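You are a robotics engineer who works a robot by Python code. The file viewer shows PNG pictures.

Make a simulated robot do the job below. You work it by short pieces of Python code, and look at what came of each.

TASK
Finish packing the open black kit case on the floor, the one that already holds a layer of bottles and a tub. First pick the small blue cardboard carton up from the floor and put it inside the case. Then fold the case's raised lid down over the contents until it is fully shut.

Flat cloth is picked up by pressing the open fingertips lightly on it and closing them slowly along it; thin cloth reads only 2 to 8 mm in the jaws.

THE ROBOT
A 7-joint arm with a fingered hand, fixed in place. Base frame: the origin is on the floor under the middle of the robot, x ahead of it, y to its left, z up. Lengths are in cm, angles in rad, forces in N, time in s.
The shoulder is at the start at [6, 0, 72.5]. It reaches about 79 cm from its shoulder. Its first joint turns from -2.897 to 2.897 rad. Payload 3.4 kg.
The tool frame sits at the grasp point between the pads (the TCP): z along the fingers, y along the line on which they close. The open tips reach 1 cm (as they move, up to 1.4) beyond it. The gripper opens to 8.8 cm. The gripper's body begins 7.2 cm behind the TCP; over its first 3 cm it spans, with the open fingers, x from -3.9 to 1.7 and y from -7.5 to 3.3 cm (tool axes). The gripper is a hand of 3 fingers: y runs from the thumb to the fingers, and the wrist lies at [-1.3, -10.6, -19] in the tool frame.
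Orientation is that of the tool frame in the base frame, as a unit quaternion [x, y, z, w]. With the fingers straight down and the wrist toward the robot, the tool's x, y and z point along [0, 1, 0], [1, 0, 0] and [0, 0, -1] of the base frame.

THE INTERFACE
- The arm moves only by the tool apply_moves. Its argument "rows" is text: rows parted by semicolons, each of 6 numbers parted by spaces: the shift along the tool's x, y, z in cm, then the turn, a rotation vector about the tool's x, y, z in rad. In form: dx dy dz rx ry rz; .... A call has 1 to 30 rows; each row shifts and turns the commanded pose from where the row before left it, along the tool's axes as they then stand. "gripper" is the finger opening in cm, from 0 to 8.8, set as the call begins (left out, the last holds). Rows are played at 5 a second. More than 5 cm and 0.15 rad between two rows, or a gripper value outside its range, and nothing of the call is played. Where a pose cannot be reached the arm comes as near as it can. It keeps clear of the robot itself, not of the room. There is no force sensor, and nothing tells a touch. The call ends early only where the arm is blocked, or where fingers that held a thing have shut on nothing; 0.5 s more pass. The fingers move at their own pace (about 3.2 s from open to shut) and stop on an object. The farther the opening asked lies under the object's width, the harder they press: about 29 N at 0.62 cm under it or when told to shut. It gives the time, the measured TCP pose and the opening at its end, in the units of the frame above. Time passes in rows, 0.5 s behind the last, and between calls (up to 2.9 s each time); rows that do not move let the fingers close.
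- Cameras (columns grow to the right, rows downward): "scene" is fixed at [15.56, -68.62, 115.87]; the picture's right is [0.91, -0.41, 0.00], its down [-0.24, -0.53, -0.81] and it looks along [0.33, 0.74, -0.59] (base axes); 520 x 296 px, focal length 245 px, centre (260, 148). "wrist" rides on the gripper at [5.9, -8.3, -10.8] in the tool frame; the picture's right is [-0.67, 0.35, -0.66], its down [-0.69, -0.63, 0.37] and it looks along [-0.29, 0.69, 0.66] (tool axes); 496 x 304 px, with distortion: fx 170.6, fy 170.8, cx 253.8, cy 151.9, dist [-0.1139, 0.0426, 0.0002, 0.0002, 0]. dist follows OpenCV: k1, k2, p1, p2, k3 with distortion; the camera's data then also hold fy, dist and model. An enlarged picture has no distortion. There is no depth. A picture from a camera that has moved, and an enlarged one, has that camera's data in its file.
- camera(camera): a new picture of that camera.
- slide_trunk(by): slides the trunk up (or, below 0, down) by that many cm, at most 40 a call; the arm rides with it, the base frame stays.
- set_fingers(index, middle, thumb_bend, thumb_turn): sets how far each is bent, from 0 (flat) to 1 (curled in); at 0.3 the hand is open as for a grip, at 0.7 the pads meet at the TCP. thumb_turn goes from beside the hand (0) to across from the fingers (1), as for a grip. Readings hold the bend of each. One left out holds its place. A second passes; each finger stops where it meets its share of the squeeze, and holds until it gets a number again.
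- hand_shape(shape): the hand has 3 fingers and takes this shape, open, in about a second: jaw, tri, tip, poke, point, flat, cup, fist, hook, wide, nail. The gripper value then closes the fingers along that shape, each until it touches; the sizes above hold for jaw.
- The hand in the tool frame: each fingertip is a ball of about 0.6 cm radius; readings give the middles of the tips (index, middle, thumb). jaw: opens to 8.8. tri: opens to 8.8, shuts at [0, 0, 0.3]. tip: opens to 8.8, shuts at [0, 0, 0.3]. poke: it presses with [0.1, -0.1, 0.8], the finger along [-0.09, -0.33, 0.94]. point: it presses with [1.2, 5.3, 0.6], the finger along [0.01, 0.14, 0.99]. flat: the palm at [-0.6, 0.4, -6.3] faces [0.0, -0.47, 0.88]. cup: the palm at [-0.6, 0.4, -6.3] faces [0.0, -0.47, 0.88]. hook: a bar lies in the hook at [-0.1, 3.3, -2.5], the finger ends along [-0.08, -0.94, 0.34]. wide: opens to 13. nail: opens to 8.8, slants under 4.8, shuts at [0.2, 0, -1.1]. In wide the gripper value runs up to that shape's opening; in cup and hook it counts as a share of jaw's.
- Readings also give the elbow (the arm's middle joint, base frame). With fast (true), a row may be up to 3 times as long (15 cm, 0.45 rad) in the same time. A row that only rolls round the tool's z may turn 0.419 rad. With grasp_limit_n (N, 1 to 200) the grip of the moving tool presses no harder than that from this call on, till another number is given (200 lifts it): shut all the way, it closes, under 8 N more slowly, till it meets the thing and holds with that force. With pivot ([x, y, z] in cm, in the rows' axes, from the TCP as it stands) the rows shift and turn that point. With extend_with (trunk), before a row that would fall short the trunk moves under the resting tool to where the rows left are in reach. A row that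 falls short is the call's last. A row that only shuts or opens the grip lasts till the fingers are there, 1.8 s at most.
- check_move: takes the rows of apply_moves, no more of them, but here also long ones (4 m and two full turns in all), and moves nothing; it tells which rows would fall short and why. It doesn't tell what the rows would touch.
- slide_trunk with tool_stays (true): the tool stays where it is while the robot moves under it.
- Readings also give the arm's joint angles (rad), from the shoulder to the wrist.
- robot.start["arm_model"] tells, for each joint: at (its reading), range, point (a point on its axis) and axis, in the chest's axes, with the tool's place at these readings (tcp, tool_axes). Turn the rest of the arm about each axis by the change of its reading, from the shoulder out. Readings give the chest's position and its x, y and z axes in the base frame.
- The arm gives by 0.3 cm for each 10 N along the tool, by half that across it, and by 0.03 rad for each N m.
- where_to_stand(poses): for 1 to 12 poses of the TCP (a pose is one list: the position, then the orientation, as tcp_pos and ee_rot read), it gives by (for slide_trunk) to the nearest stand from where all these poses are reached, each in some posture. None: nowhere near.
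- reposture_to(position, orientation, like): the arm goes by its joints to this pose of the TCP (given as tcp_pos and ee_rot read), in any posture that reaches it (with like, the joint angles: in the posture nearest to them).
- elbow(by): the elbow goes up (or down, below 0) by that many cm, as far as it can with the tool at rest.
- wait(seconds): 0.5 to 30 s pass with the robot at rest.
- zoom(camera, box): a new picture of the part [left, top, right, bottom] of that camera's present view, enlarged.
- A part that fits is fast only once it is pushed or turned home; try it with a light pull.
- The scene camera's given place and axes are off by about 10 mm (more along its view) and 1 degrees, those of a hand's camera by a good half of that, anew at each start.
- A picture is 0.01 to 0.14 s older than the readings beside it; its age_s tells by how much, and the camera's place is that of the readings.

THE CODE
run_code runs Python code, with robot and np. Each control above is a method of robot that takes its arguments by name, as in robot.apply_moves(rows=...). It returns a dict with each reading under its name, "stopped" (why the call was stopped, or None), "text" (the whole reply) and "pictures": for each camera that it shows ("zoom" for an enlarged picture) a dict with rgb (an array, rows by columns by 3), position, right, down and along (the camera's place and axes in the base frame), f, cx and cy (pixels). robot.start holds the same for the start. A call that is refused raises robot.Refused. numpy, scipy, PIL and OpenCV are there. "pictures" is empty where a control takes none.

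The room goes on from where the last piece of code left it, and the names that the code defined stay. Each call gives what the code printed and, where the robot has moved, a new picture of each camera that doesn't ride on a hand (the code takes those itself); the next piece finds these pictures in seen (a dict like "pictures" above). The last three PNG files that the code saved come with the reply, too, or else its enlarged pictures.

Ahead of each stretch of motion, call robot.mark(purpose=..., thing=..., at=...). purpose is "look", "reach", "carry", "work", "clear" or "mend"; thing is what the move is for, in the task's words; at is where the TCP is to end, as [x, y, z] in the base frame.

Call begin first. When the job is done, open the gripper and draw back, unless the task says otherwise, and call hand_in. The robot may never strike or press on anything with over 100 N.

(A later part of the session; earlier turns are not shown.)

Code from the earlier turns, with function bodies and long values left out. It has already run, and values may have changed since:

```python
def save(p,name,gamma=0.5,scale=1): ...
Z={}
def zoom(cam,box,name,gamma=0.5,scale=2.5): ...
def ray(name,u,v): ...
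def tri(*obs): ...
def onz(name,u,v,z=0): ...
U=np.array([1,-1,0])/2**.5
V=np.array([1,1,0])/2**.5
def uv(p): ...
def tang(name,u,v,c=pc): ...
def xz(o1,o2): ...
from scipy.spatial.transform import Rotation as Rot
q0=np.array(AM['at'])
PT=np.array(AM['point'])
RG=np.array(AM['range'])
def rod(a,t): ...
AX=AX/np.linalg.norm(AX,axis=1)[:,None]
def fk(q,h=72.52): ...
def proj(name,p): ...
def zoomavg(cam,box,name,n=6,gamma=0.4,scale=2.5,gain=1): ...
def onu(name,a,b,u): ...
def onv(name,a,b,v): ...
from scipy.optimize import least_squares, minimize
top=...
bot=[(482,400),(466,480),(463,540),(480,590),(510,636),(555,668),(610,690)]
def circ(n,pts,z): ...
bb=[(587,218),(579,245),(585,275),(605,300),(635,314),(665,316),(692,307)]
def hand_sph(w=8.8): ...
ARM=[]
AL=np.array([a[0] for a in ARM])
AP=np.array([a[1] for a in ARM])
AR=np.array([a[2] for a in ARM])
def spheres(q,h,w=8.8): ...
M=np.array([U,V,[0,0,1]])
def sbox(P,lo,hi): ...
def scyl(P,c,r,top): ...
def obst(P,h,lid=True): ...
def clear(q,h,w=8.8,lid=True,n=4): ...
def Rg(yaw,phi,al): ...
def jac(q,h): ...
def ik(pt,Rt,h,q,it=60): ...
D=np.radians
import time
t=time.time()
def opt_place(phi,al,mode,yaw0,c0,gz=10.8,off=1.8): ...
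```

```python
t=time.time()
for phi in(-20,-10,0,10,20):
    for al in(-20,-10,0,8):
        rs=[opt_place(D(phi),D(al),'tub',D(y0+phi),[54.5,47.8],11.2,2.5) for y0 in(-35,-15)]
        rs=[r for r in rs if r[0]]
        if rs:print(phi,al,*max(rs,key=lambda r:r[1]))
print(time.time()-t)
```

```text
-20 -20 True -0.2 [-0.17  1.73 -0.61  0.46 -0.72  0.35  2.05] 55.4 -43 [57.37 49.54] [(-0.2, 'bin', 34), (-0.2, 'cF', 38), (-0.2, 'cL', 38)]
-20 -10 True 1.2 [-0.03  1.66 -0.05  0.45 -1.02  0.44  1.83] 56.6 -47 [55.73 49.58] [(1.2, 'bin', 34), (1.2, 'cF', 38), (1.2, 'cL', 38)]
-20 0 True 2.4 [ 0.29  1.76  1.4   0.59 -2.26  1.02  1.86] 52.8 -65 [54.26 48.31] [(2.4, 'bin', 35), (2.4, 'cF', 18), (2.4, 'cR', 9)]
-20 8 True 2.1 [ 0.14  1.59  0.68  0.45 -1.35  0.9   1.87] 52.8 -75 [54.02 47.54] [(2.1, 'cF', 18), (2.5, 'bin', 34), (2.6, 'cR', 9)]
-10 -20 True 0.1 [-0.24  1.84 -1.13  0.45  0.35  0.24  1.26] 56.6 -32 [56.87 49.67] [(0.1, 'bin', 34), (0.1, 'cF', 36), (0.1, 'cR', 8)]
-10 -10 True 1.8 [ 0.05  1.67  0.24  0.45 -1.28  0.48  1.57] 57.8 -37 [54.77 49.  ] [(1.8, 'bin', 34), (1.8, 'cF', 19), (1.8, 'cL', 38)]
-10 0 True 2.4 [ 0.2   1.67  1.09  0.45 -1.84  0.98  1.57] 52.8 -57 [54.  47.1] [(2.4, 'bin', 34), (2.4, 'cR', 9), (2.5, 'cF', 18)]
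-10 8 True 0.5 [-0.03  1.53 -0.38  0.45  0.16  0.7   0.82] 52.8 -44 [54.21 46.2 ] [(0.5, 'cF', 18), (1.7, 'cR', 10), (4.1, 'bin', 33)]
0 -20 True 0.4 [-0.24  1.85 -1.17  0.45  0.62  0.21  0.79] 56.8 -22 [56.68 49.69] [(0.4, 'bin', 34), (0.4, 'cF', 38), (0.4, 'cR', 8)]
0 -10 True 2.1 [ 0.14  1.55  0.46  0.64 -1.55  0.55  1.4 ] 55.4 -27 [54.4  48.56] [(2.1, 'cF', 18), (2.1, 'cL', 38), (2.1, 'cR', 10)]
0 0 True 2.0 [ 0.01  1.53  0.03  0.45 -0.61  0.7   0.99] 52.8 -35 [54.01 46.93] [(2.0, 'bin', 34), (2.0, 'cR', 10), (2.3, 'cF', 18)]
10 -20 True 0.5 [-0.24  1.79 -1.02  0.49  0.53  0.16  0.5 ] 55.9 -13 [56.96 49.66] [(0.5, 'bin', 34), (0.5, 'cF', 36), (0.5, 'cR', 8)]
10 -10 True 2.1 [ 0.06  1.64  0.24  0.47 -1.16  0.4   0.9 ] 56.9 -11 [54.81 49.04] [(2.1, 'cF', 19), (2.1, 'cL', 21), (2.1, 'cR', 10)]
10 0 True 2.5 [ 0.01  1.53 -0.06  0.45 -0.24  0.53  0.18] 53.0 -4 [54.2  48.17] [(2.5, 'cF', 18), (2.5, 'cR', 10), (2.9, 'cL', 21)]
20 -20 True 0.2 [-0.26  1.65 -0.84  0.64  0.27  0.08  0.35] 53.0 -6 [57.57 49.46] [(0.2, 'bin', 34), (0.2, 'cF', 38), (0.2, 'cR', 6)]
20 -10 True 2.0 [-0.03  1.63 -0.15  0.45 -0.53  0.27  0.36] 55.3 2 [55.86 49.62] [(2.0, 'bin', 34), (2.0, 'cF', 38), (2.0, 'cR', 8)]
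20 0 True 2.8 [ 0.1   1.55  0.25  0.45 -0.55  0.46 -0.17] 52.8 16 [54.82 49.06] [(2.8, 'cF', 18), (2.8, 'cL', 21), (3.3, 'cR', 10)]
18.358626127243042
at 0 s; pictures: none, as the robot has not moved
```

```python
def quat(R):return [float(x) for x in Rot.from_matrix(R).as_quat()]
def xyz(u,v,z):return u*U+v*V+np.array([0,0,z])
def ik3(pt,Rt,h,q,q3):
    q=np.array(q,float);q[2]=q3;idx=[0,1,3,4,5,6]
    for _ in range(100):
        p,R,J=jac(q,h);e=np.r_[pt-p,20*Rot.from_matrix(Rt@R.T).as_rotvec()]
        if np.linalg.norm(e)<.01:break
        J=J[:,idx];dq=J.T@np.linalg.solve(J@J.T+.1*np.eye(6),e);dq*=min(1,.2/np.abs(dq).max());q[idx]+=dq
    return q,np.linalg.norm(e)
G=np.array([35.55,-11.53,11.0])
for phi,al in((0,-3),(5,-3),(-8,-3)):
  for q3 in(-.9,-.6,-.3,0,.3,.6):
    q,e=ik3(G,Rg(D(-126.5),D(phi),D(al)),52.8,[.2,1.2,0,1.7,-1,.85,2.8],q3);print(phi,al,q,round(e,2),clear(q,52.8,7.5,n=3))
for yaw in(-30,-20,-10):
  for c in((54.3,47.6),(55,47.8),(56.5,47.2)):
    P=xyz(*c,22.1);R=Rg(D(yaw),0,D(-3))
    q,e=ik3(P,R,52.8,[0,1.5,0,.5,-.5,.6,.7],0);print(yaw,c,q,round(e,2),clear(q,52.8,7,n=4))
    print('   ',robot.where_to_stand(poses=[list(map(float,P))+quat(R)])['text'])
```

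```text
0 -3 [-0.83  1.65 -0.9   1.73  0.89  0.87  1.79] 0.01 [(-7.7, 'cab', 28), (1.8, 'post', 9), (5.6, 'bin', 30)]
0 -3 [-0.54  1.38 -0.6   1.73  0.25  0.69  2.2 ] 0.0 [(-1.4, 'cab', 28), (1.8, 'post', 9), (5.7, 'base', 10)]
0 -3 [-0.25  1.24 -0.3   1.73 -0.35  0.7   2.62] 0.0 [(1.8, 'post', 9), (4.2, 'cab', 25), (5.7, 'base', 10)]
0 -3 [ 0.04  1.2   0.    1.73 -0.8   0.83  2.9 ] 0.0 [(1.8, 'post', 9), (5.7, 'base', 10), (6.7, 'cF', 37)]
0 -3 [ 0.34  1.24  0.3   1.73 -1.15  1.03  3.07] 0.0 [(1.8, 'post', 9), (5.7, 'base', 10), (6.5, 'cF', 37)]
0 -3 [ 0.63  1.38  0.6   1.73 -1.46  1.29  3.15] 0.0 [(1.8, 'post', 9), (5.7, 'base', 10), (6.4, 'cF', 37)]
5 -3 [-0.76  1.64 -0.9   1.67  0.85  0.94  1.75] 0.0 [(-6.0, 'cab', 28), (1.6, 'post', 9), (5.6, 'bin', 30)]
5 -3 [-0.49  1.39 -0.6   1.67  0.27  0.77  2.1 ] 0.0 [(-0.3, 'cab', 26), (1.6, 'post', 9), (5.9, 'base', 10)]
5 -3 [-0.21  1.26 -0.3   1.67 -0.28  0.77  2.47] 0.0 [(1.6, 'post', 9), (4.7, 'cab', 25), (5.9, 'base', 10)]
5 -3 [ 0.07  1.22  0.    1.67 -0.72  0.88  2.75] 0.0 [(1.6, 'post', 9), (5.9, 'base', 10), (6.1, 'cF', 37)]
5 -3 [ 0.35  1.26  0.3   1.67 -1.06  1.06  2.92] 0.0 [(1.6, 'post', 9), (5.9, 'base', 10), (5.9, 'cF', 37)]
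5 -3 [ 0.63  1.39  0.6   1.67 -1.38  1.3   3.02] 0.0 [(1.6, 'post', 9), (5.8, 'cF', 37), (5.8, 'cL', 37)]
-8 -3 [-0.94  1.68 -0.9   1.8   0.97  0.79  1.87] 0.0 [(-9.9, 'cab', 28), (2.2, 'post', 9), (5.4, 'base', 10)]
-8 -3 [-0.62  1.38 -0.6   1.8   0.21  0.57  2.37] 0.0 [(-3.4, 'cab', 28), (2.2, 'post', 9), (5.4, 'base', 10)]
-8 -3 [-0.31  1.24 -0.3   1.8  -0.5   0.62  2.88] 0.0 [(2.2, 'post', 9), (3.0, 'cab', 26), (5.4, 'base', 10)]
-8 -3 [ 0.    1.19  0.    1.8  -0.96  0.79  3.17] 0.0 [(2.3, 'post', 9), (5.4, 'base', 10), (7.9, 'cF', 37)]
-8 -3 [ 0.31  1.24  0.3   1.8  -1.29  1.01  3.31] 0.0 [(2.2, 'post', 9), (5.4, 'base', 10), (7.8, 'cF', 37)]
-8 -3 [ 0.62  1.38  0.6   1.8  -1.59  1.3   3.35] 0.0 [(2.2, 'post', 9), (5.4, 'base', 10), (7.8, 'cF', 37)]
-30 (54.3, 47.6) [ 0.    1.48  0.    0.57 -0.65  0.56  0.98] 0.0 [(1.8, 'cR', 10), (2.1, 'bin', 34), (2.1, 'cF', 18), (4.1, 'cL', 21)]
    by: None
-30 (55, 47.8) [ 0.01  1.58  0.    0.38 -0.57  0.63  0.89] 0.0 [(1.1, 'cR', 10), (2.3, 'cF', 18), (2.4, 'bin', 34), (4.8, 'cL', 21)]
    by: None
-30 (56.5, 47.2) [ 0.03  1.73  0.    0.1  -0.46  0.73  0.74] 0.57 [(0.2, 'cR', 10), (1.4, 'cF', 18), (3.6, 'bin', 34), (4.3, 'trol2', 10)]
    by: None
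-20 (54.3, 47.6) [ 0.04  1.42  0.    0.68 -0.51  0.42  0.72] 0.0 [(1.1, 'cF', 18), (1.8, 'cR', 10), (3.7, 'bin', 34), (3.7, 'cL', 21)]
    by: None
-20 (55, 47.8) [ 0.04  1.49  0.    0.56 -0.45  0.46  0.64] 0.0 [(1.1, 'cR', 10), (1.2, 'cF', 18), (4.0, 'bin', 34), (4.4, 'cL', 21)]
    by: None
-20 (56.5, 47.2) [ 0.07  1.63  0.    0.29 -0.34  0.57  0.5 ] 0.0 [(-0.4, 'cR', 10), (0.7, 'cF', 18), (3.7, 'trol2', 10), (5.2, 'bin', 33)]
    by: None
-10 (54.3, 47.6) [ 0.07  1.41  0.    0.71 -0.2   0.34  0.26] 0.0 [(0.2, 'cF', 18), (2.0, 'cR', 10), (3.7, 'cL', 21), (5.4, 'bin', 34)]
    by: None
-10 (55, 47.8) [ 0.08  1.47  0.    0.6  -0.16  0.39  0.22] 0.0 [(0.3, 'cF', 18), (1.3, 'cR', 10), (4.4, 'cL', 21), (5.4, 'trol2', 10)]
    by: None
-10 (56.5, 47.2) [ 0.11  1.58  0.    0.39 -0.1   0.48  0.14] 0.01 [(-0.2, 'cF', 18), (-0.2, 'cR', 10), (3.9, 'trol2', 10), (5.9, 'cL', 21)]
    by: None
at 0 s; pictures: scene
```

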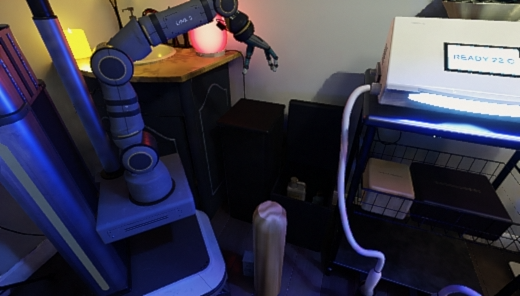

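```python
def wts(P,R):return robot.where_to_stand(poses=[list(map(float,P))+quat(R)])['text']
print('grasp',wts(G,Rg(D(-126.5),0,D(-3))),wts(G,Rg(D(-36.5),D(20),D(-3))))
R=Rg(D(-20),0,D(-3))
for du,z in((0,26),(0,30),(0,35),(-1,22),(-2,22),(-3,22),(-5,22),(-8,22),(0,50),(1,50),(2,50),(3,50)):
    P=xyz(54.3,47.6,z)+[du,0,0];W=P+R@[-1.3,-10.6,-19]
    print(du,z,np.linalg.norm(W-[6,0,52.7]).round(1),np.linalg.norm(W[:2]-[6,0]).round(1),wts(P,R))
def rowstr(rows):return '; '.join(' '.join('%.4f'%v for v in r) for r in rows)
def rel(p0,R0_,p1,R1):return np.r_[R0_.T@(p1-p0),Rot.from_matrix(R0_.T@R1).as_rotvec()]
ps=np.array(robot.start['tcp_pos']);Rs=Rot.from_quat(robot.start['ee_rot']).as_matrix()
for du in(0,1,2):
    print(du,robot.check_move(rows=rowstr([rel(ps,Rs,xyz(54.3,47.6,22.1+19.7)+[du,0,0],R)]))['text'])
```

```text
grasp by: -10.0 by: -10.0
0 26 55.4 54.8 by: None
0 30 54.9 54.8 by: None
0 35 54.8 54.8 by: None
-1 22 55.1 53.8 by: None
-2 22 54.2 52.8 by: None
-3 22 53.2 51.8 by: None
-5 22 51.3 49.8 by: -10.0
-8 22 48.4 46.8 by: -10.0
0 50 57.0 54.8 by: None
1 50 57.9 55.8 by: None
2 50 58.9 56.8 by: None
3 50 59.9 57.8 by: None
0 every row is in reach
fingertips at the last pose, as now bent (base frame): [[77.0, -5.9, 41.9], [76.6, -7.3, 41.8], [67.5, -3.0, 41.4]]
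1 every row is in reach
fingertips at the last pose, as now bent (base frame): [[78.0, -5.9, 41.9], [77.6, -7.3, 41.8], [68.5, -3.0, 41.4]]
2 would fall short: row 1 (row 1: the arm is stretched; short by 1.0 cm and 0.0 rad; the last pose is in reach with the trunk moved by -5.0 cm; with extend_with the robot looks for a place from which the rows are in reach)
fingertips at the last pose, as now bent (base frame): [[79.0, -5.9, 41.9], [78.6, -7.3, 41.8], [69.5, -3.0, 41.4]]
at 0 s; pictures: scene
```

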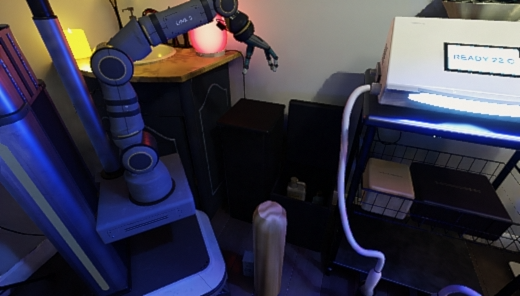

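```python
print('cab floor',uv(onz('s_base',747,383)),uv(onz('w_base',48,372)),uv(onz('w_base',103,97)),uv(onz('w_base',0,412)),onz('w_base',48,372),onz('w_base',0,412))
for z in(82,86,90):print(z,onz('s_arm',640,288,z),uv(onz('s_arm',640,288,z)),uv(onz('s_arm',860,193,z)),onz('s_arm',460,288,z))
from scipy.interpolate import PchipInterpolator
from scipy.spatial.transform import Slerp, RotationSpline
def path(W,n=None,vmax=3.5,wmax=0.12,ease=True):
    P=np.array([w[0] for w in W],float);Rr=Rot.from_matrix([w[1] for w in W])
    d=np.array([max(np.linalg.norm(P[i+1]-P[i])/vmax,(Rr[i].inv()*Rr[i+1]).magnitude()/wmax,1e-3) for i in range(len(W)-1)])
    s=np.r_[0,np.cumsum(d)];fp=PchipInterpolator(s,P);fr=Slerp(s,Rr)
    if n is None:n=int(np.ceil(s[-1]))+2
    v=np.minimum(np.minimum(np.arange(1,n+1),np.arange(n,0,-1))/3,1) if ease else np.ones(n)
    t=np.minimum(np.cumsum(v)/v.sum()*s[-1],s[-1])
    return [(fp(x),fr(x).as_matrix()) for x in t]
def torows(p,R,poses):
    rows=[]
    for p1,R1 in poses:rows.append(rel(p,R,p1,R1));p,R=p1,R1
    return np.array(rows)
def sim(poses,q,h,w=8.8,lid=True,step=2):
    for i,(p,R) in enumerate(poses):
        q,e=ik(p,R,h,q)
        if i%step==0 or i==len(poses)-1:print(i,p,q,round(e,2),clear(q,h,w,lid,3))
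    return q
RG_=Rg(D(-126.5),D(4),D(-3))
p1=ps+[0,0,-19.7]
poses=path([(p1,Rs),(np.array([36.5,-5.5,42]),Rg(D(-85),D(4),0)),(np.array([34.6,-10.2,21]),RG_)])
rows=torows(p1,Rs,poses);print(len(rows),np.linalg.norm(rows[:,:3],axis=1).max(),np.linalg.norm(rows[:,3:],axis=1).max())
sim(poses,q0,52.8,7.5)
```

```text
cab floor [ 0.94 35.76  0.  ] [ 1.67 36.97  0.  ] [ 1.78 51.15  0.  ] [ 0.44 35.51  0.  ] [27.32 24.96  0.  ] [25.42 24.8   0.  ]
82 [25.87 29.49 82.  ] [-2.56 39.14 82.  ] [ 3.59 81.65 82.  ] [ 8.47 37.21 82.  ]
86 [24.65 17.9  86.  ] [ 4.77 30.09 86.  ] [10.19 67.58 86.  ] [ 9.31 24.72 86.  ]
90 [23.43  6.31 90.  ] [12.1  21.04 90.  ] [16.8 53.5 90. ] [10.15 12.22 90.  ]
21 3.6427781141633417 0.11712839128106609
0 [46.08  1.03 71.23] [ 0.01 -0.12  0.01  1.43 -0.03  1.18  0.05] 0.0 [(7.7, 'bin', 5), (8.7, 'cab', 33), (18.6, 'plat', 23)]
2 [44.32  0.34 68.15] [ 0.02 -0.21  0.07  1.63 -0.18  1.12  0.31] 0.0 [(7.4, 'bin', 5), (7.7, 'cab', 33), (18.4, 'plat', 23)]
4 [42.38 -0.58 64.01] [ 0.07 -0.29  0.15  1.82 -0.33  1.08  0.63] 0.0 [(6.2, 'cab', 34), (8.8, 'bin', 9), (16.4, 'post', 6)]
6 [40.65 -1.6  59.46] [ 0.13 -0.31  0.24  1.99 -0.45  1.07  0.95] 0.0 [(5.1, 'cab', 34), (8.4, 'bin', 20), (11.9, 'post', 6)]
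8 [39.13 -2.69 54.55] [ 0.19 -0.29  0.33  2.11 -0.55  1.08  1.27] 0.0 [(4.4, 'cab', 34), (6.0, 'bin', 21), (8.1, 'post', 8)]
10 [37.84 -3.86 49.34] [ 0.24 -0.19  0.4   2.2  -0.63  1.09  1.61] 0.0 [(4.5, 'cab', 33), (5.5, 'bin', 21), (5.9, 'post', 10)]
12 [36.79 -5.08 43.89] [ 0.27 -0.03  0.44  2.25 -0.72  1.12  1.95] 0.0 [(5.2, 'post', 10), (5.5, 'cab', 32), (5.8, 'bin', 21)]
14 [35.97 -6.37 38.1 ] [ 0.27  0.19  0.43  2.24 -0.79  1.13  2.27] 0.0 [(4.1, 'post', 9), (6.6, 'bin', 21), (7.6, 'cab', 31)]
16 [35.28 -7.82 31.61] [ 0.26  0.45  0.36  2.18 -0.85  1.11  2.56] 0.0 [(3.4, 'post', 9), (8.0, 'bin', 21), (8.3, 'cab', 28)]
18 [34.77 -9.39 24.62] [ 0.25  0.73  0.28  2.04 -0.87  1.07  2.76] 0.0 [(3.2, 'post', 9), (6.7, 'cF', 21), (6.7, 'cL', 21)]
20 [ 34.6 -10.2  21. ] [ 0.25  0.87  0.24  1.95 -0.85  1.05  2.84] 0.0 [(3.2, 'post', 9), (5.8, 'base', 8), (7.6, 'cF', 21)]
at 0 s; pictures: none, as the robot has not moved
```

```python
_obst=obst
def obst(P,h,lid=True):
    O=_obst(P,h,lid);d=np.c_[21.5-P[:,1],P@U-4,P[:,2]-86]
    O['cab']=np.linalg.norm(np.maximum(np.c_[d[:,:2].max(1),d[:,2]],0),axis=1)+np.minimum(d.max(1),0);return O
S={}
def st(r,lid=True):
    S['p']=np.array(r['tcp_pos']);S['R']=Rot.from_quat(r['ee_rot']).as_matrix();S['q']=np.array(r['joint angles']);S['h']=r['chest position'][2];S['w']=r['width'];S['r']=r
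    print(r['text']);print('uv',uv(S['p']),'clear',clear(S['q'],S['h'],S['w'],lid),'fk err',fk(S['q'],S['h'])[0]-S['p'])
robot.mark(purpose='reach',thing='small blue cardboard carton',at=[35.6,-11.6,11.0])
st(robot.slide_trunk(by=-19.7))
w=robot.camera(camera='wrist')['pictures']['wrist'];save(w,'w.png',0.55,3)
zoomavg('wrist',[135,105,260,215],'w2_in',8,0.5,gain=2.5)
poses=path([(S['p'],S['R']),(np.array([36.5,-5.5,42]),Rg(D(-85),D(4),0)),(np.array([34.6,-10.2,21]),RG_)])
print(robot.check_move(rows=rowstr(torows(S['p'],S['R'],poses)))['text'])
```

```text
clock: 3.0
tcp_pos: [46.49, 1.17, 71.77]
ee_rot: [0.707, 0.707, -0.001, 0.001]
width: 8.77
shape: jaw
bend: [0.3, 0.3, 0.3, 0.97]
fingertips: [[0.48, 4.85, 0.25], [-0.95, 4.99, 0.3], [0.03, -4.96, 0.17]]
joint angles: [0.002, -0.093, -0.002, 1.391, 0.0, 1.197, -0.002]
elbow: [7.05, -0.33, 79.25]
trunk travel left (down, up): [-0.1, 58.9]
chest position: [0.03, 0.07, 52.84]
chest axes: [[1.0, 0.0, 0.0005], [0.0, 1.0, -0.0005], [-0.0005, 0.0005, 1.0]]
uv [32.05 33.7  71.77] clear [(7.9, 'bin', 5), (14.3, 'cab', 28), (18.6, 'plat', 23), (24.5, 'post', 0)] fk err [ 0.1  -0.03  0.02]
every row is in reach
fingertips at the last pose, as now bent (base frame): [[32.1, -14.3, 21.0], [30.9, -13.6, 21.0], [37.6, -6.1, 20.7]]
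at 3 s; pictures: scene, w.png, w2_in.png
```

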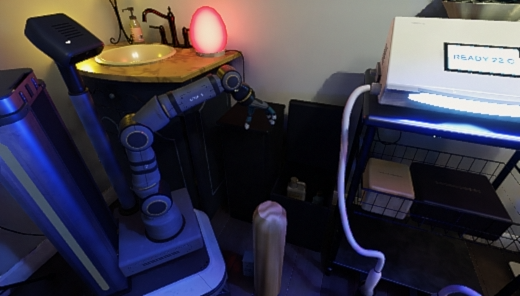

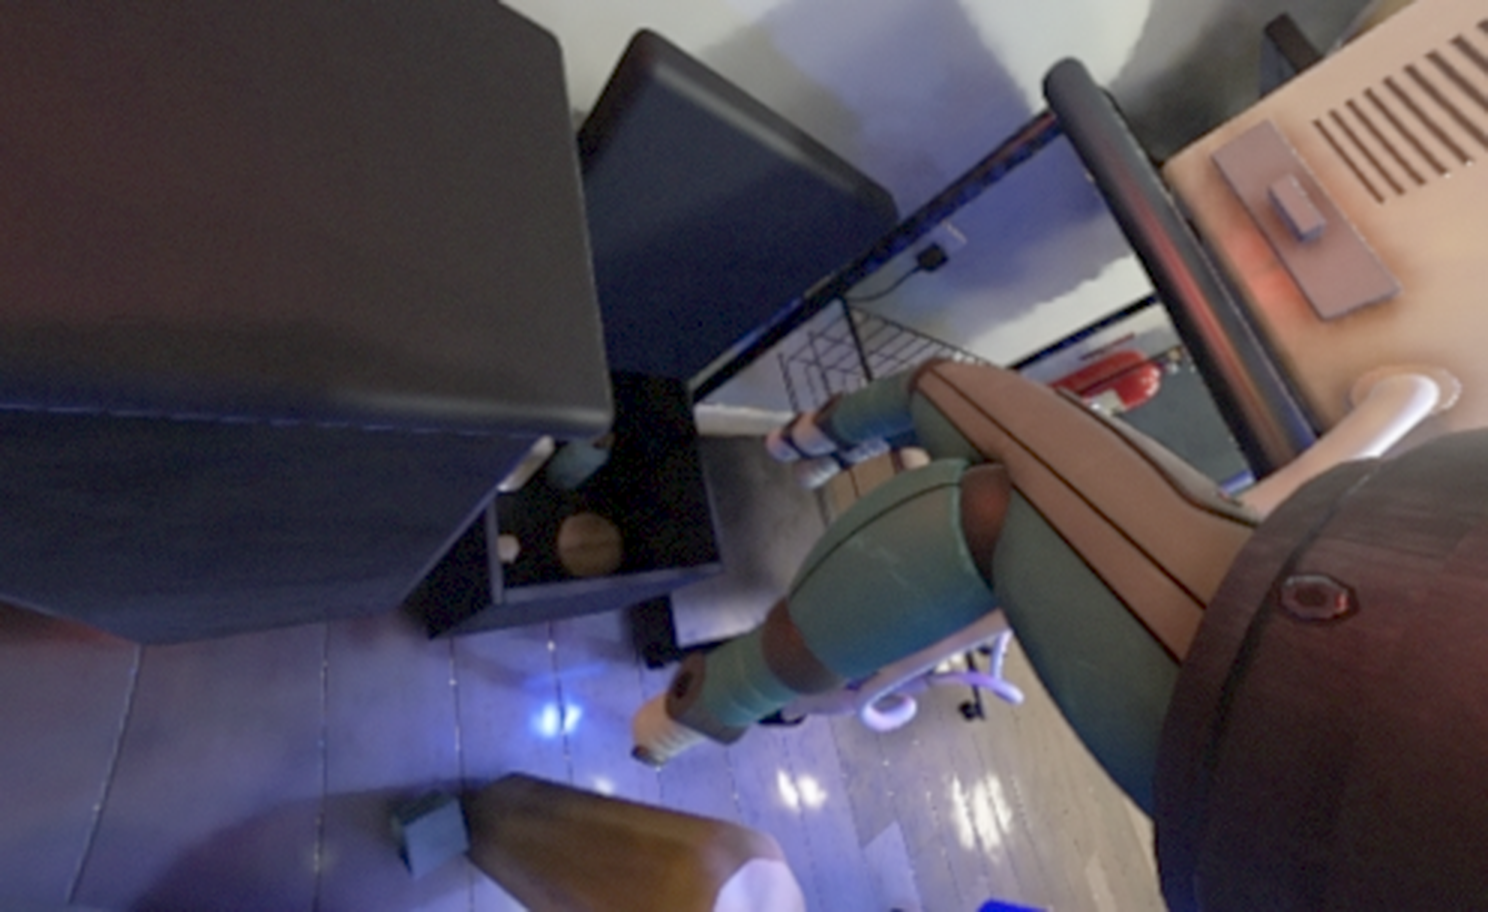

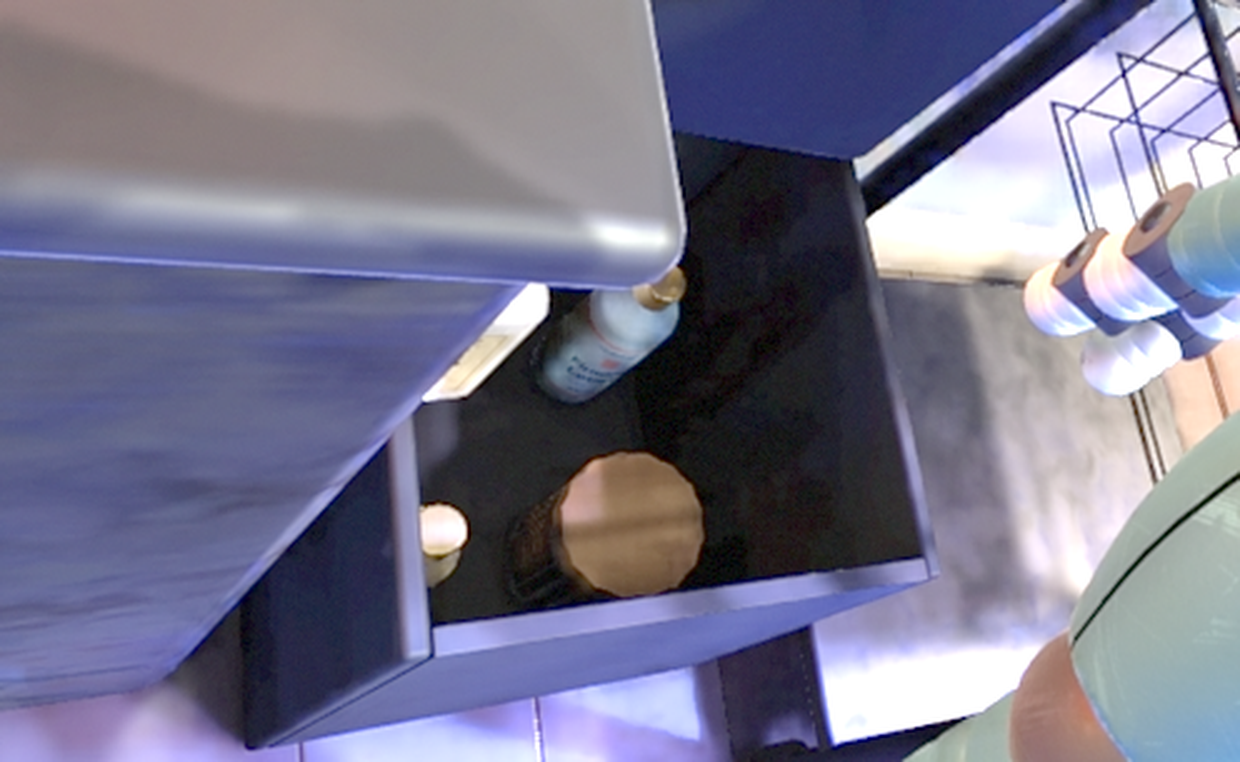

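```python
print('tub',[uv(x) if i==0 else x for i,x in enumerate(tri(('w_in',651,488),('w2_in',632,524)))])
def T(*o):
    x,e=tri(*o);return uv(x),e
print('small',T(('w_in',423,506),('w2_in',442,526)))
print('FR',T(('w_in',958,555),('w2_in',939,576)),'FLin',T(('w_in',383,627),('w2_in',432,625)))
zoomavg('wrist',[180,0,320,135],'w2_lid',3,0.5)
zoomavg('wrist',[120,250,200,304],'w2_cart',3,0.5)
zoomavg('wrist',[230,100,496,260],'w2_hose',2,0.6)
```

```text
tub [array([56.62, 47.25, 10.68]), [0.02, 0.02]]
small (array([42.69, 46.72, 16.99]), [0.01, 0.01])
FR (array([63.69, 38.12, 32.76]), [0.05, 0.05]) FLin (array([37.69, 39.53, 30.59]), [0.06, 0.06])
at 3 s; pictures: w2_lid.png, w2_cart.png, w2_hose.png
```

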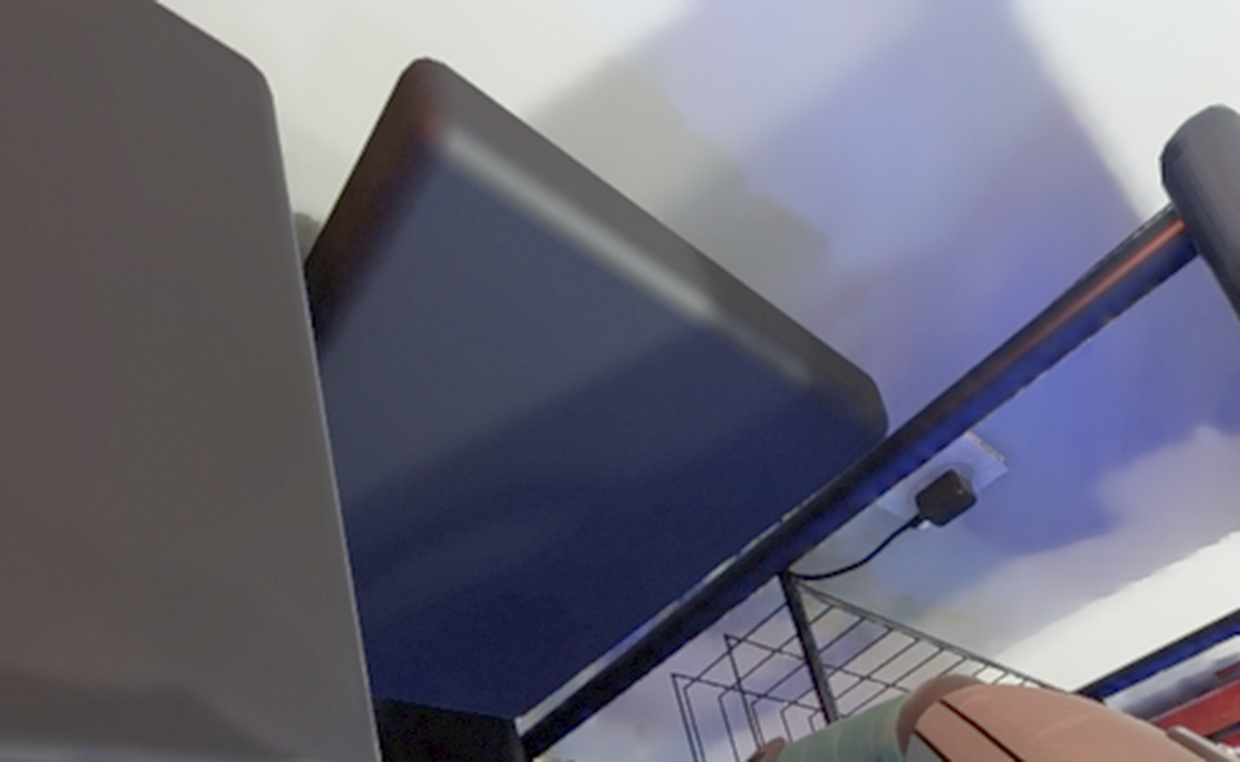

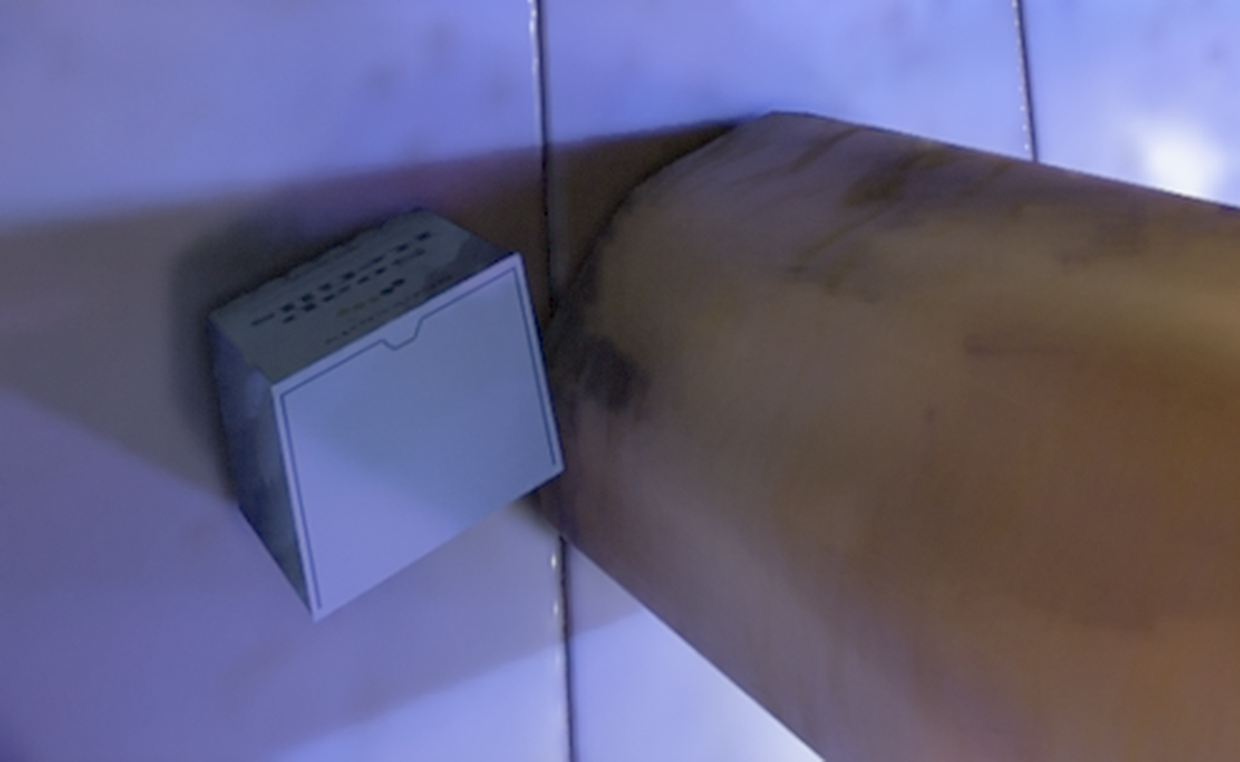

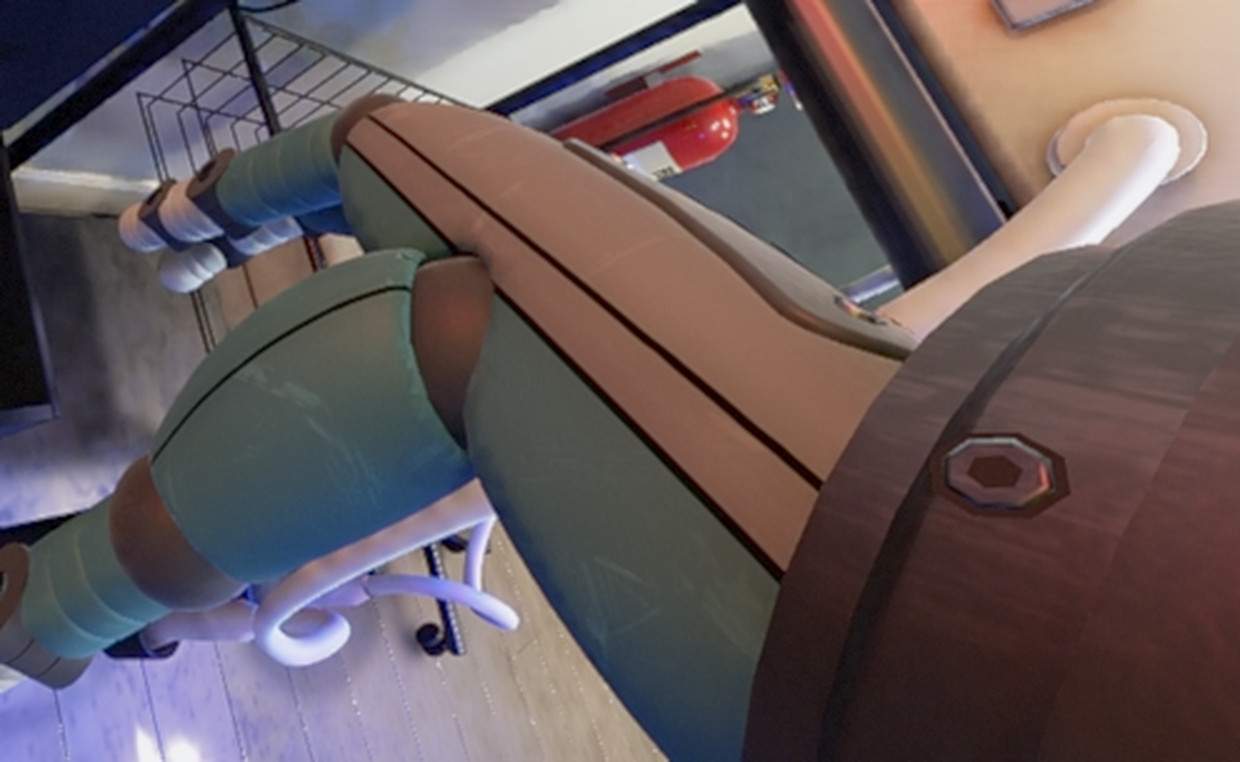

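```python
def dens(n,pts,k=12):
    pts=np.array(pts,float);return [(n,*(pts[i]+(pts[i+1]-pts[i])*s)) for i in range(len(pts)-1) for s in np.linspace(0,1,k,endpoint=False)]
hw=dens('w2_hose',[(1140,140),(1080,205),(1000,270),(920,320),(700,415),(480,505),(380,550),(290,595),(270,630)],25)
HOSE=[]
for o in dens('s_trol',[(650,222),(590,240),(552,300),(537,380),(530,500),(515,620),(517,730)],2)+dens('s_trol2',[(575,200),(585,320),(620,420),(680,497)],2):
    x,e=min((tri(o,b) for b in hw),key=lambda t:t[1][0]);HOSE.append(x);print(uv(x),e[0],end=' | ')
print();HOSE=np.array(HOSE)
print('lid',T(('w_lid',318,212),('w2_lid',436,130)),T(('w_lid',313,128),('w2_lid',425,58)),T(('w_lid',942,328),('w2_lid',872,378)),T(('w_lid',584,684),('w2_lid',514,720)))
C=np.array([onz('w2_cart',*p,12.9) for p in[(273,385),(520,252),(565,468),(316,620)]]);print(C,C.mean(0))
print([onz('w2_cart',*p,0) for p in[(208,317),(420,207),(772,112),(630,195),(550,320),(530,497)]])
r=robot.apply_moves(rows=rowstr(torows(S['p'],S['R'],poses)),gripper=7.6);st(r)
w=robot.camera(camera='wrist')['pictures']['wrist'];save(w,'w.png',0.55,3)
zoomavg('wrist',[40,120,330,304],'w3_cart',3,0.5)
zoomavg('scene',[190,190,330,296],'s3_cart',3,0.5)
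```

```text
[64.74 34.59 89.37] 0.01 | [63.18 34.19 88.74] 0.02 | [61.61 33.77 88.07] 0.02 | [60.92 32.71 86.41] 0.0 | [60.22 31.78 84.69] 0.01 | [60.31 30.86 82.44] 0.06 | [60.41 30.25 79.85] 0.0 | [61.05 29.3  76.08] 0.05 | [61.69 28.38 72.06] 0.03 | [62.12 27.43 67.79] 0.02 | [62.56 26.39 63.39] 0.02 | [63.48 25.37 59.38] 0.01 | [64.34 24.36 55.66] 0.02 | [65.49 23.28 51.95] 0.04 | [66.59 21.97 48.23] 0.02 | [68.25 20.62 45.81] 0.0 | [69.99 19.36 43.43] 0.14 | [72.24 18.73 41.55] 0.19 | 
lid (array([36.26, 63.68, 67.85]), [0.04, 0.04]) (array([36.24, 66.66, 68.17]), [0.07, 0.07]) (array([62.83, 66.61, 68.72]), [0.01, 0.01]) (array([64.32, 65.21, 31.98]), [0.06, 0.06])
[[ 35.3   -8.41  12.9 ]
 [ 39.28 -11.39  12.9 ]
 [ 36.34 -15.41  12.9 ]
 [ 32.36 -12.41  12.9 ]] [ 35.82 -11.91  12.9 ]
[array([35.32, -8.73,  0.  ]), array([ 39.26, -11.62,   0.  ]), array([ 45.15, -18.92,   0.  ]), array([ 41.76, -16.6 ,   0.  ]), array([ 38.52, -16.72,   0.  ]), array([ 35.14, -19.17,   0.  ])]
clock: 7.8
tcp_pos: [34.65, -10.11, 21.09]
ee_rot: [0.949, -0.313, -0.042, 0.014]
width: 7.6
shape: jaw
bend: [0.36, 0.36, 0.35, 0.98]
fingertips: [[0.52, 4.33, 0.28], [-0.9, 4.43, 0.32], [0.01, -4.46, 0.25]]
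joint angles: [0.223, 0.862, 0.211, 1.944, -0.82, 1.045, 2.819]
elbow: [27.47, -3.97, 67.08]
joints allow a turn about the tool's z of: [1.92, -1.571]
trunk travel left (down, up): [-0.1, 58.9]
chest position: [0.05, 0.06, 52.82]
chest axes: [[1.0, 0.0, 0.0001], [0.0, 1.0, -0.0004], [-0.0001, 0.0004, 1.0]]
uv [31.65 17.35 21.09] clear [(3.2, 'post', 9), (5.9, 'base', 6), (7.5, 'cF', 21), (7.5, 'cL', 21)] fk err [0.07 0.05 0.01]
at 8 s; pictures: scene, w.png, w3_cart.png, s3_cart.png
```

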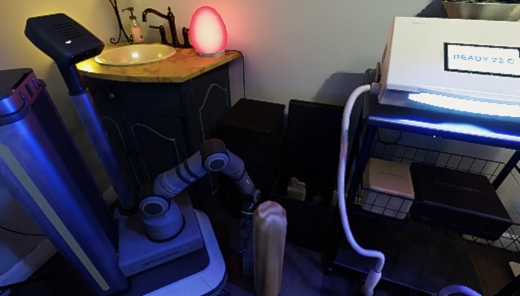

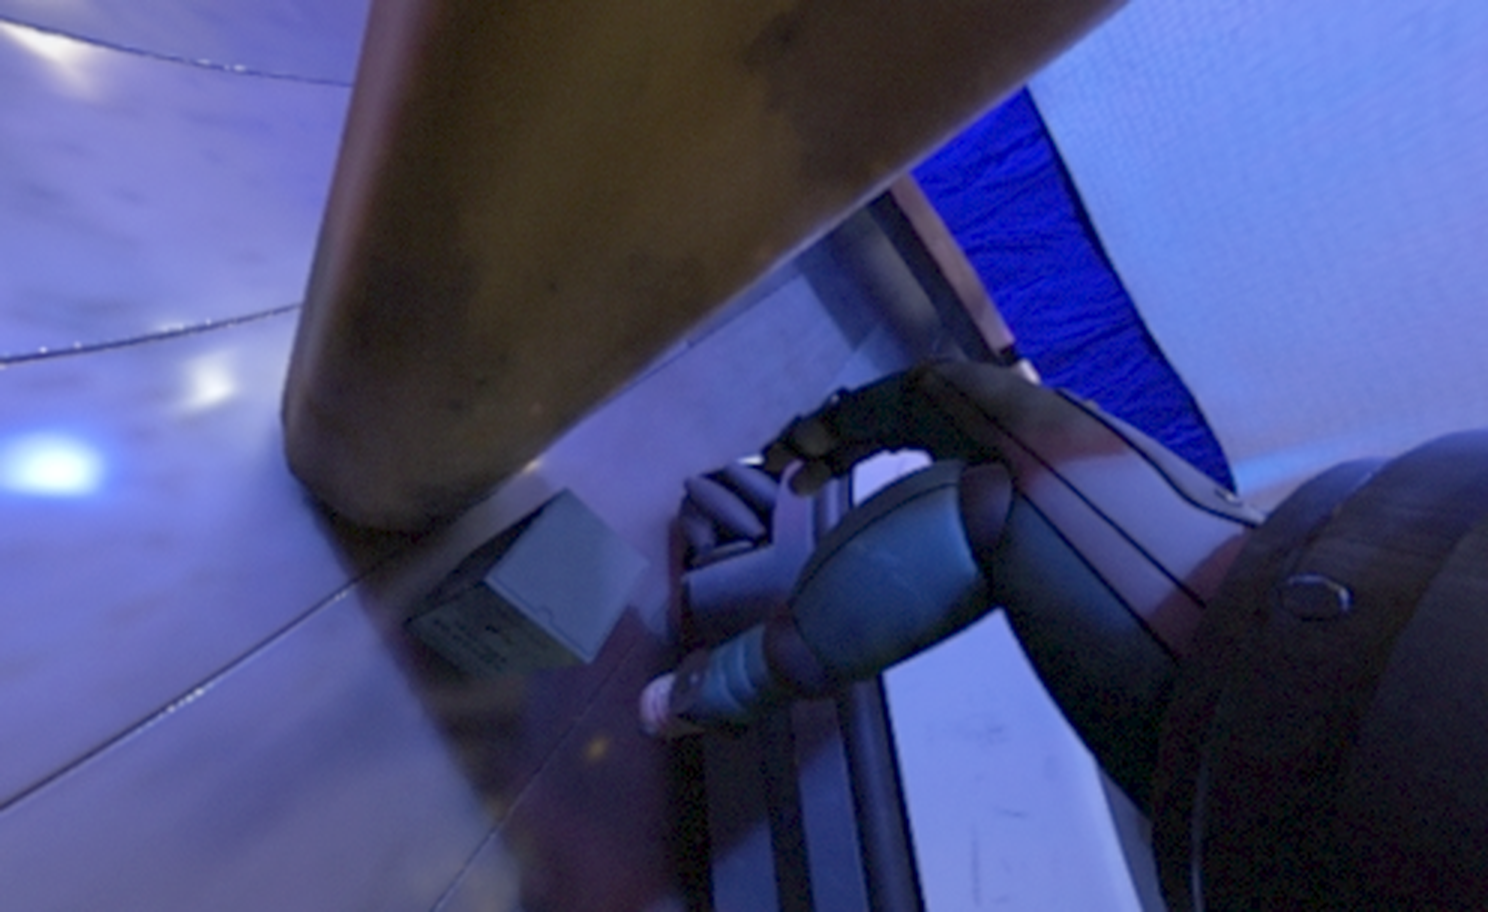

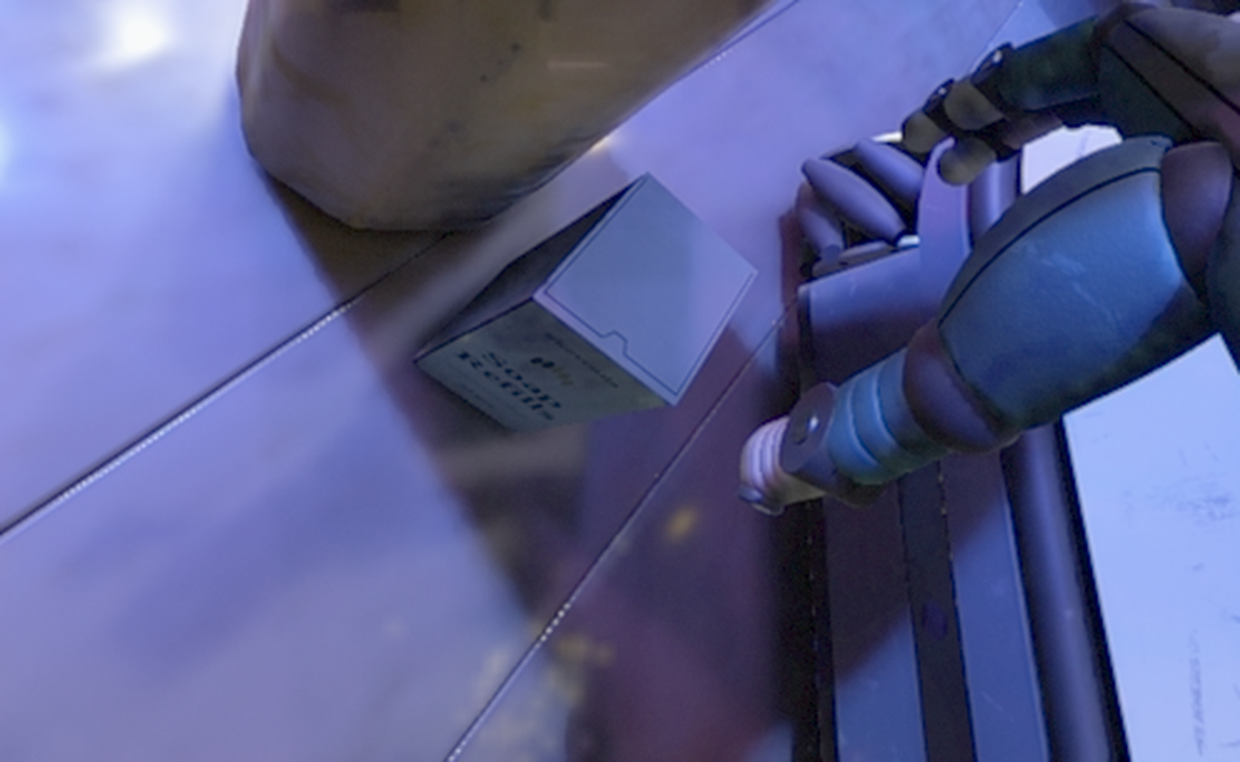

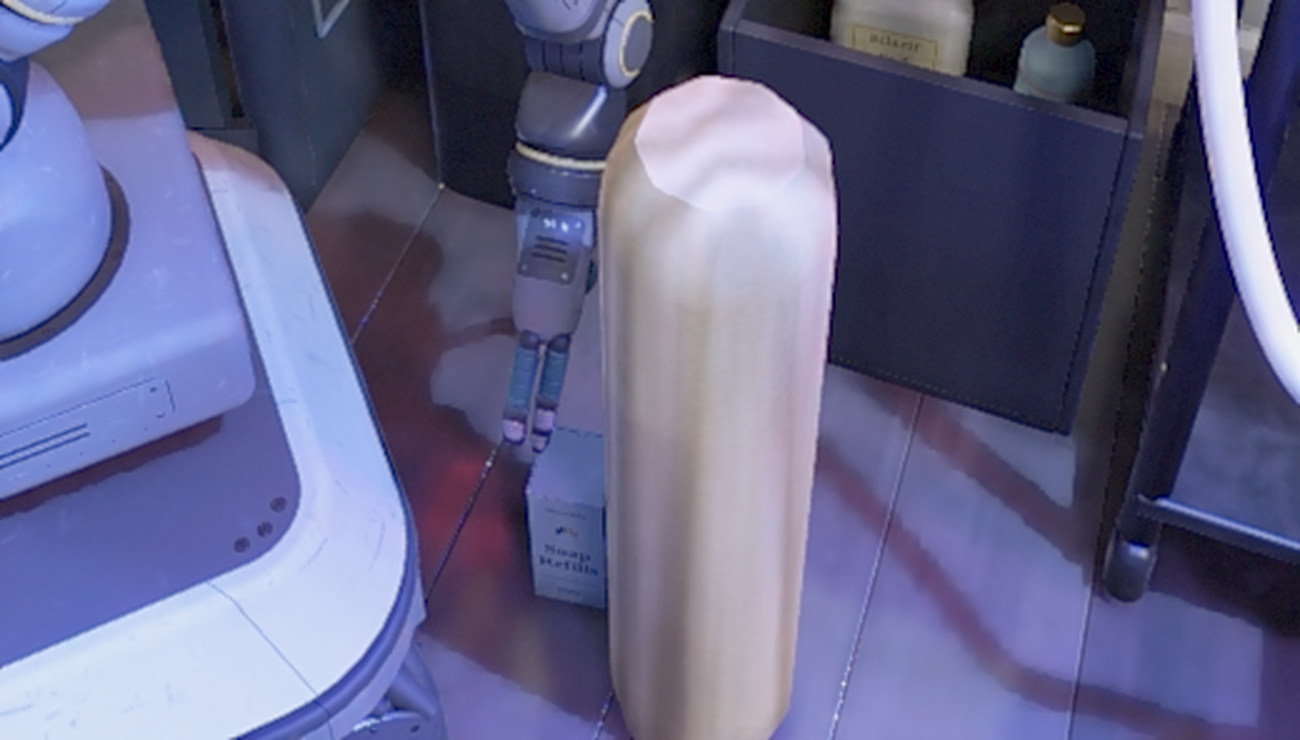

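```python
tp=[(674,405),(533,296),(648,172),(759,271)]
for z in(12.5,13,13.5):
    C=np.array([onz('w3_cart',*p,z) for p in tp]);d=np.roll(C,-1,0)-C
    print(z,C.mean(0),C[:2,:2].ravel(),np.linalg.norm(d,axis=1),np.degrees(np.arctan2(d[:,1],d[:,0])))
print('bottom',onz('w3_cart',517,432,0),onz('w3_cart',415,359,0))
print('post',[onz('w3_cart',*p,0) for p in[(236,72),(243,140),(265,172),(357,230),(480,228)]])
print(tang('w3_cart',770,3),tang('w3_cart',600,140),tang('w3_cart',247,3))
for t in S['r']['fingertips']:print(proj('w3_cart',S['p']+S['R']@t)[0],proj('s3_cart',S['p']+S['R']@t)[0])
```

```text
12.5 [ 35.54 -11.23  12.5 ] [ 35.06  -7.78  39.04 -10.71] [4.94 4.95 4.96 5.03] [ -36.39 -127.23  144.53   52.57]
13 [ 35.81 -11.11  13.  ] [ 35.34  -7.76  39.21 -10.61] [4.81 4.81 4.83 4.89] [ -36.39 -127.23  144.53   52.57]
13.5 [ 36.07 -10.99  13.5 ] [ 35.62  -7.73  39.38 -10.51] [4.68 4.68 4.7  4.76] [ -36.39 -127.23  144.53   52.57]
bottom [34.93 -7.91  0.  ] [ 38.73 -10.83   0.  ]
post [array([ 45.57, -21.02,   0.  ]), array([ 44.89, -18.48,   0.  ]), array([ 44.11, -17.4 ,   0.  ]), array([ 41.21, -15.57,   0.  ]), array([ 37.17, -16.08,   0.  ])]
(np.float64(5.74), array([ 35.7 , -17.72,  18.61])) (np.float64(5.89), array([ 35.63, -17.58,   7.78])) (np.float64(5.76), array([ 45.75, -21.35,   4.66]))
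[927.69 121.56] [536.31 441.67]
[961.55 155.14] [512.81 437.73]
[790.54 445.7 ] [565.89 317.8 ]
at 8 s; pictures: none, as the robot has not moved
```

```python
OBS={
'cBL':[('s_cart',445,267),('w_cart',245,405),('w2_cart',273,385),('w3_cart',674,405)],
'cBR':[('w_cart',378,337),('w2_cart',520,252),('w3_cart',533,296)],
'cFR':[('w_cart',401,453),('w2_cart',565,468),('w3_cart',648,172)],
'cFL':[('s_cart',415,372),('w_cart',266,524),('w2_cart',316,620),('w3_cart',759,271)],
'0BL':[('w_cart',219,377),('w2_cart',208,317),('w3_cart',517,432)],
'0BR':[('w_cart',340,320),('w2_cart',420,207),('w3_cart',415,359)],
'kFLin':[('s_in',243,509),('w_in',383,627),('w2_in',432,625)],
'kFRin':[('s_in',990,700),('w_in',942,537),('w2_in',922,557)],
'kFLo':[('s_in',234,529),('w_in',383,659),('w2_in',433,657)],
'blue':[('s_in',874,503),('w_in2',805,113),('w2_in',670,285)],
'tub':[('w_in3',810,414),('w2_in',632,524)],
'small':[('w_in3',226,458),('w2_in',442,526)],
'post':[('s_case',355,373),('w_cart',932,600)],
'lidBR':[('s_in',1108,213),('w_lid',584,684),('w2_lid',514,720)],
'lidTL':[('s_lid',445,108),('w_lid',318,212),('w2_lid',436,130)],
}
ft=np.array(S['r']['fingertips']);f0=np.array(robot.start['fingertips'])
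KN=[(('w3_cart',921,131),S['p']+S['R']@ft[0]),(('w3_cart',957,164),S['p']+S['R']@ft[1]),(('w3_cart',774,460),S['p']+S['R']@ft[2]),
    (('s3_cart',541,440),S['p']+S['R']@ft[0]),(('s3_cart',514,435),S['p']+S['R']@ft[1]),
    (('s_hand',902,628),ps+Rs@f0[0]),(('s_hand',924,645),ps+Rs@f0[1]),(('s_hand',648,668),ps+Rs@f0[2])]
CAL={'w':np.zeros(6),'s':np.zeros(6)}
def cam(name,cal=None):
    z=Z[name];c=(cal or CAL)[name[0]];B=np.c_[z['right'],z['down'],z['along']]
    return z['position']+B@c[:3],B@Rot.from_rotvec(c[3:]).as_matrix()
def ray(name,u,v,cal=None):
    z=Z[name];sc=z['scale'];p,B=cam(name,cal);d=B@[(u/sc-z['cx'])/z['f'],(v/sc-z['cy'])/z['f'],1];return p,d/np.linalg.norm(d)
def proj(name,P):
    z=Z[name];p,B=cam(name);d=B.T@(np.array(P)-p)
    return np.array([z['cx']+z['f']*d[0]/d[2],z['cy']+z['f']*d[1]/d[2]])*z['scale'],z['f']*z['scale']/d[2]
def BA():
    ks=list(OBS);X0=np.concatenate([tri(*OBS[k])[0] for k in ks])
    def f(x):
        cal={'w':x[:6],'s':x[6:12]};X=x[12:].reshape(-1,3)
        r=[x[:3]/.4,x[3:6]/.007,x[6:9]/.8,x[9:12]/.012]
        for k,P in zip(ks,X):
            for o in OBS[k]:
                p,d=ray(*o,cal);r.append(np.cross(P-p,d)/(.08+.0015*np.linalg.norm(P-p))/(2 if k.startswith('lid') else 1))
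            if k[0]=='0':r.append([P[2]/.05])
        for o,P in KN:
            p,d=ray(*o,cal);r.append(np.cross(P-p,d)/.2)
        return np.concatenate(r)
    s=least_squares(f,np.r_[CAL['w'],CAL['s'],X0],loss='soft_l1');CAL['w']=s.x[:6];CAL['s']=s.x[6:12]
    print(s.x[:3],np.degrees(s.x[3:6]),s.x[6:9],np.degrees(s.x[9:12]),np.abs(s.fun).max())
    X=dict(zip(ks,s.x[12:].reshape(-1,3)))
    for k in ks:print(k,X[k],uv(X[k]),tri(*OBS[k])[1])
    return X
X=BA();print(np.mean([X[k] for k in('cBL','cBR','cFL','cFR')],0))
print([onz('w3_cart',*p,0) for p in[(236,72),(243,140),(265,172),(357,230),(480,228)]],tang('w3_cart',770,3),tang('w3_cart',600,140))
```

```text
[ 0.22 -0.35  0.05] [-0.14 -0.58 -0.04] [-0.75  0.15 -1.19] [0.24 0.53 0.36] 1.4835352731622926
cBL [35.04 -8.04 12.5 ] [30.47 19.09 12.5 ] [0.05, 0.13, 0.09, 0.02]
cBR [ 39.07 -10.97  12.59] [35.39 19.87 12.59] [0.16, 0.13, 0.04]
cFR [ 36.07 -14.99  12.52] [36.11 14.9  12.52] [0.07, 0.13, 0.07]
cFL [ 32.09 -12.04  12.61] [31.2  14.18 12.61] [0.05, 0.16, 0.11, 0.04]
0BL [35.02 -8.15 -0.  ] [30.52 19.   -0.  ] [0.07, 0.12, 0.06]
0BR [ 38.9  -11.09   0.  ] [35.35 19.67  0.  ] [0.04, 0.05, 0.04]
kFLin [53.82  1.91 32.74] [36.7  39.41 32.74] [0.15, 0.11, 0.1]
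kFRin [ 71.78 -16.03  33.04] [62.09 39.42 33.04] [0.05, 0.06, 0.05]
kFLo [52.88  1.06 32.89] [36.64 38.15 32.89] [0.04, 0.09, 0.09]
blue [83.88  3.53 18.69] [56.82 61.81 18.69] [0.13, 0.25, 0.25]
tub [71.97 -5.63 13.1 ] [54.87 46.91 13.1 ] [0.03, 0.03]
small [62.31  3.45 18.84] [41.62 46.5  18.84] [0.04, 0.04]
post [ 39.96 -21.41  52.22] [43.39 13.12 52.22] [0.1, 0.1]
lidBR [90.18  1.3  33.23] [62.85 64.69 33.23] [0.28, 0.06, 0.24]
lidTL [70.6  19.61 67.9 ] [36.06 63.79 67.9 ] [0.34, 0.16, 0.2]
[ 35.57 -11.51  12.56]
[array([ 45.77, -21.29,   0.  ]), array([ 45.08, -18.74,  -0.  ]), array([ 44.3 , -17.65,   0.  ]), array([ 41.38, -15.81,   0.  ]), array([ 37.32, -16.32,   0.  ])] (np.float64(5.54), array([ 35.83, -17.88,  18.88])) (np.float64(5.64), array([ 35.78, -17.79,   7.98]))
at 8 s; pictures: none, as the robot has not moved
```

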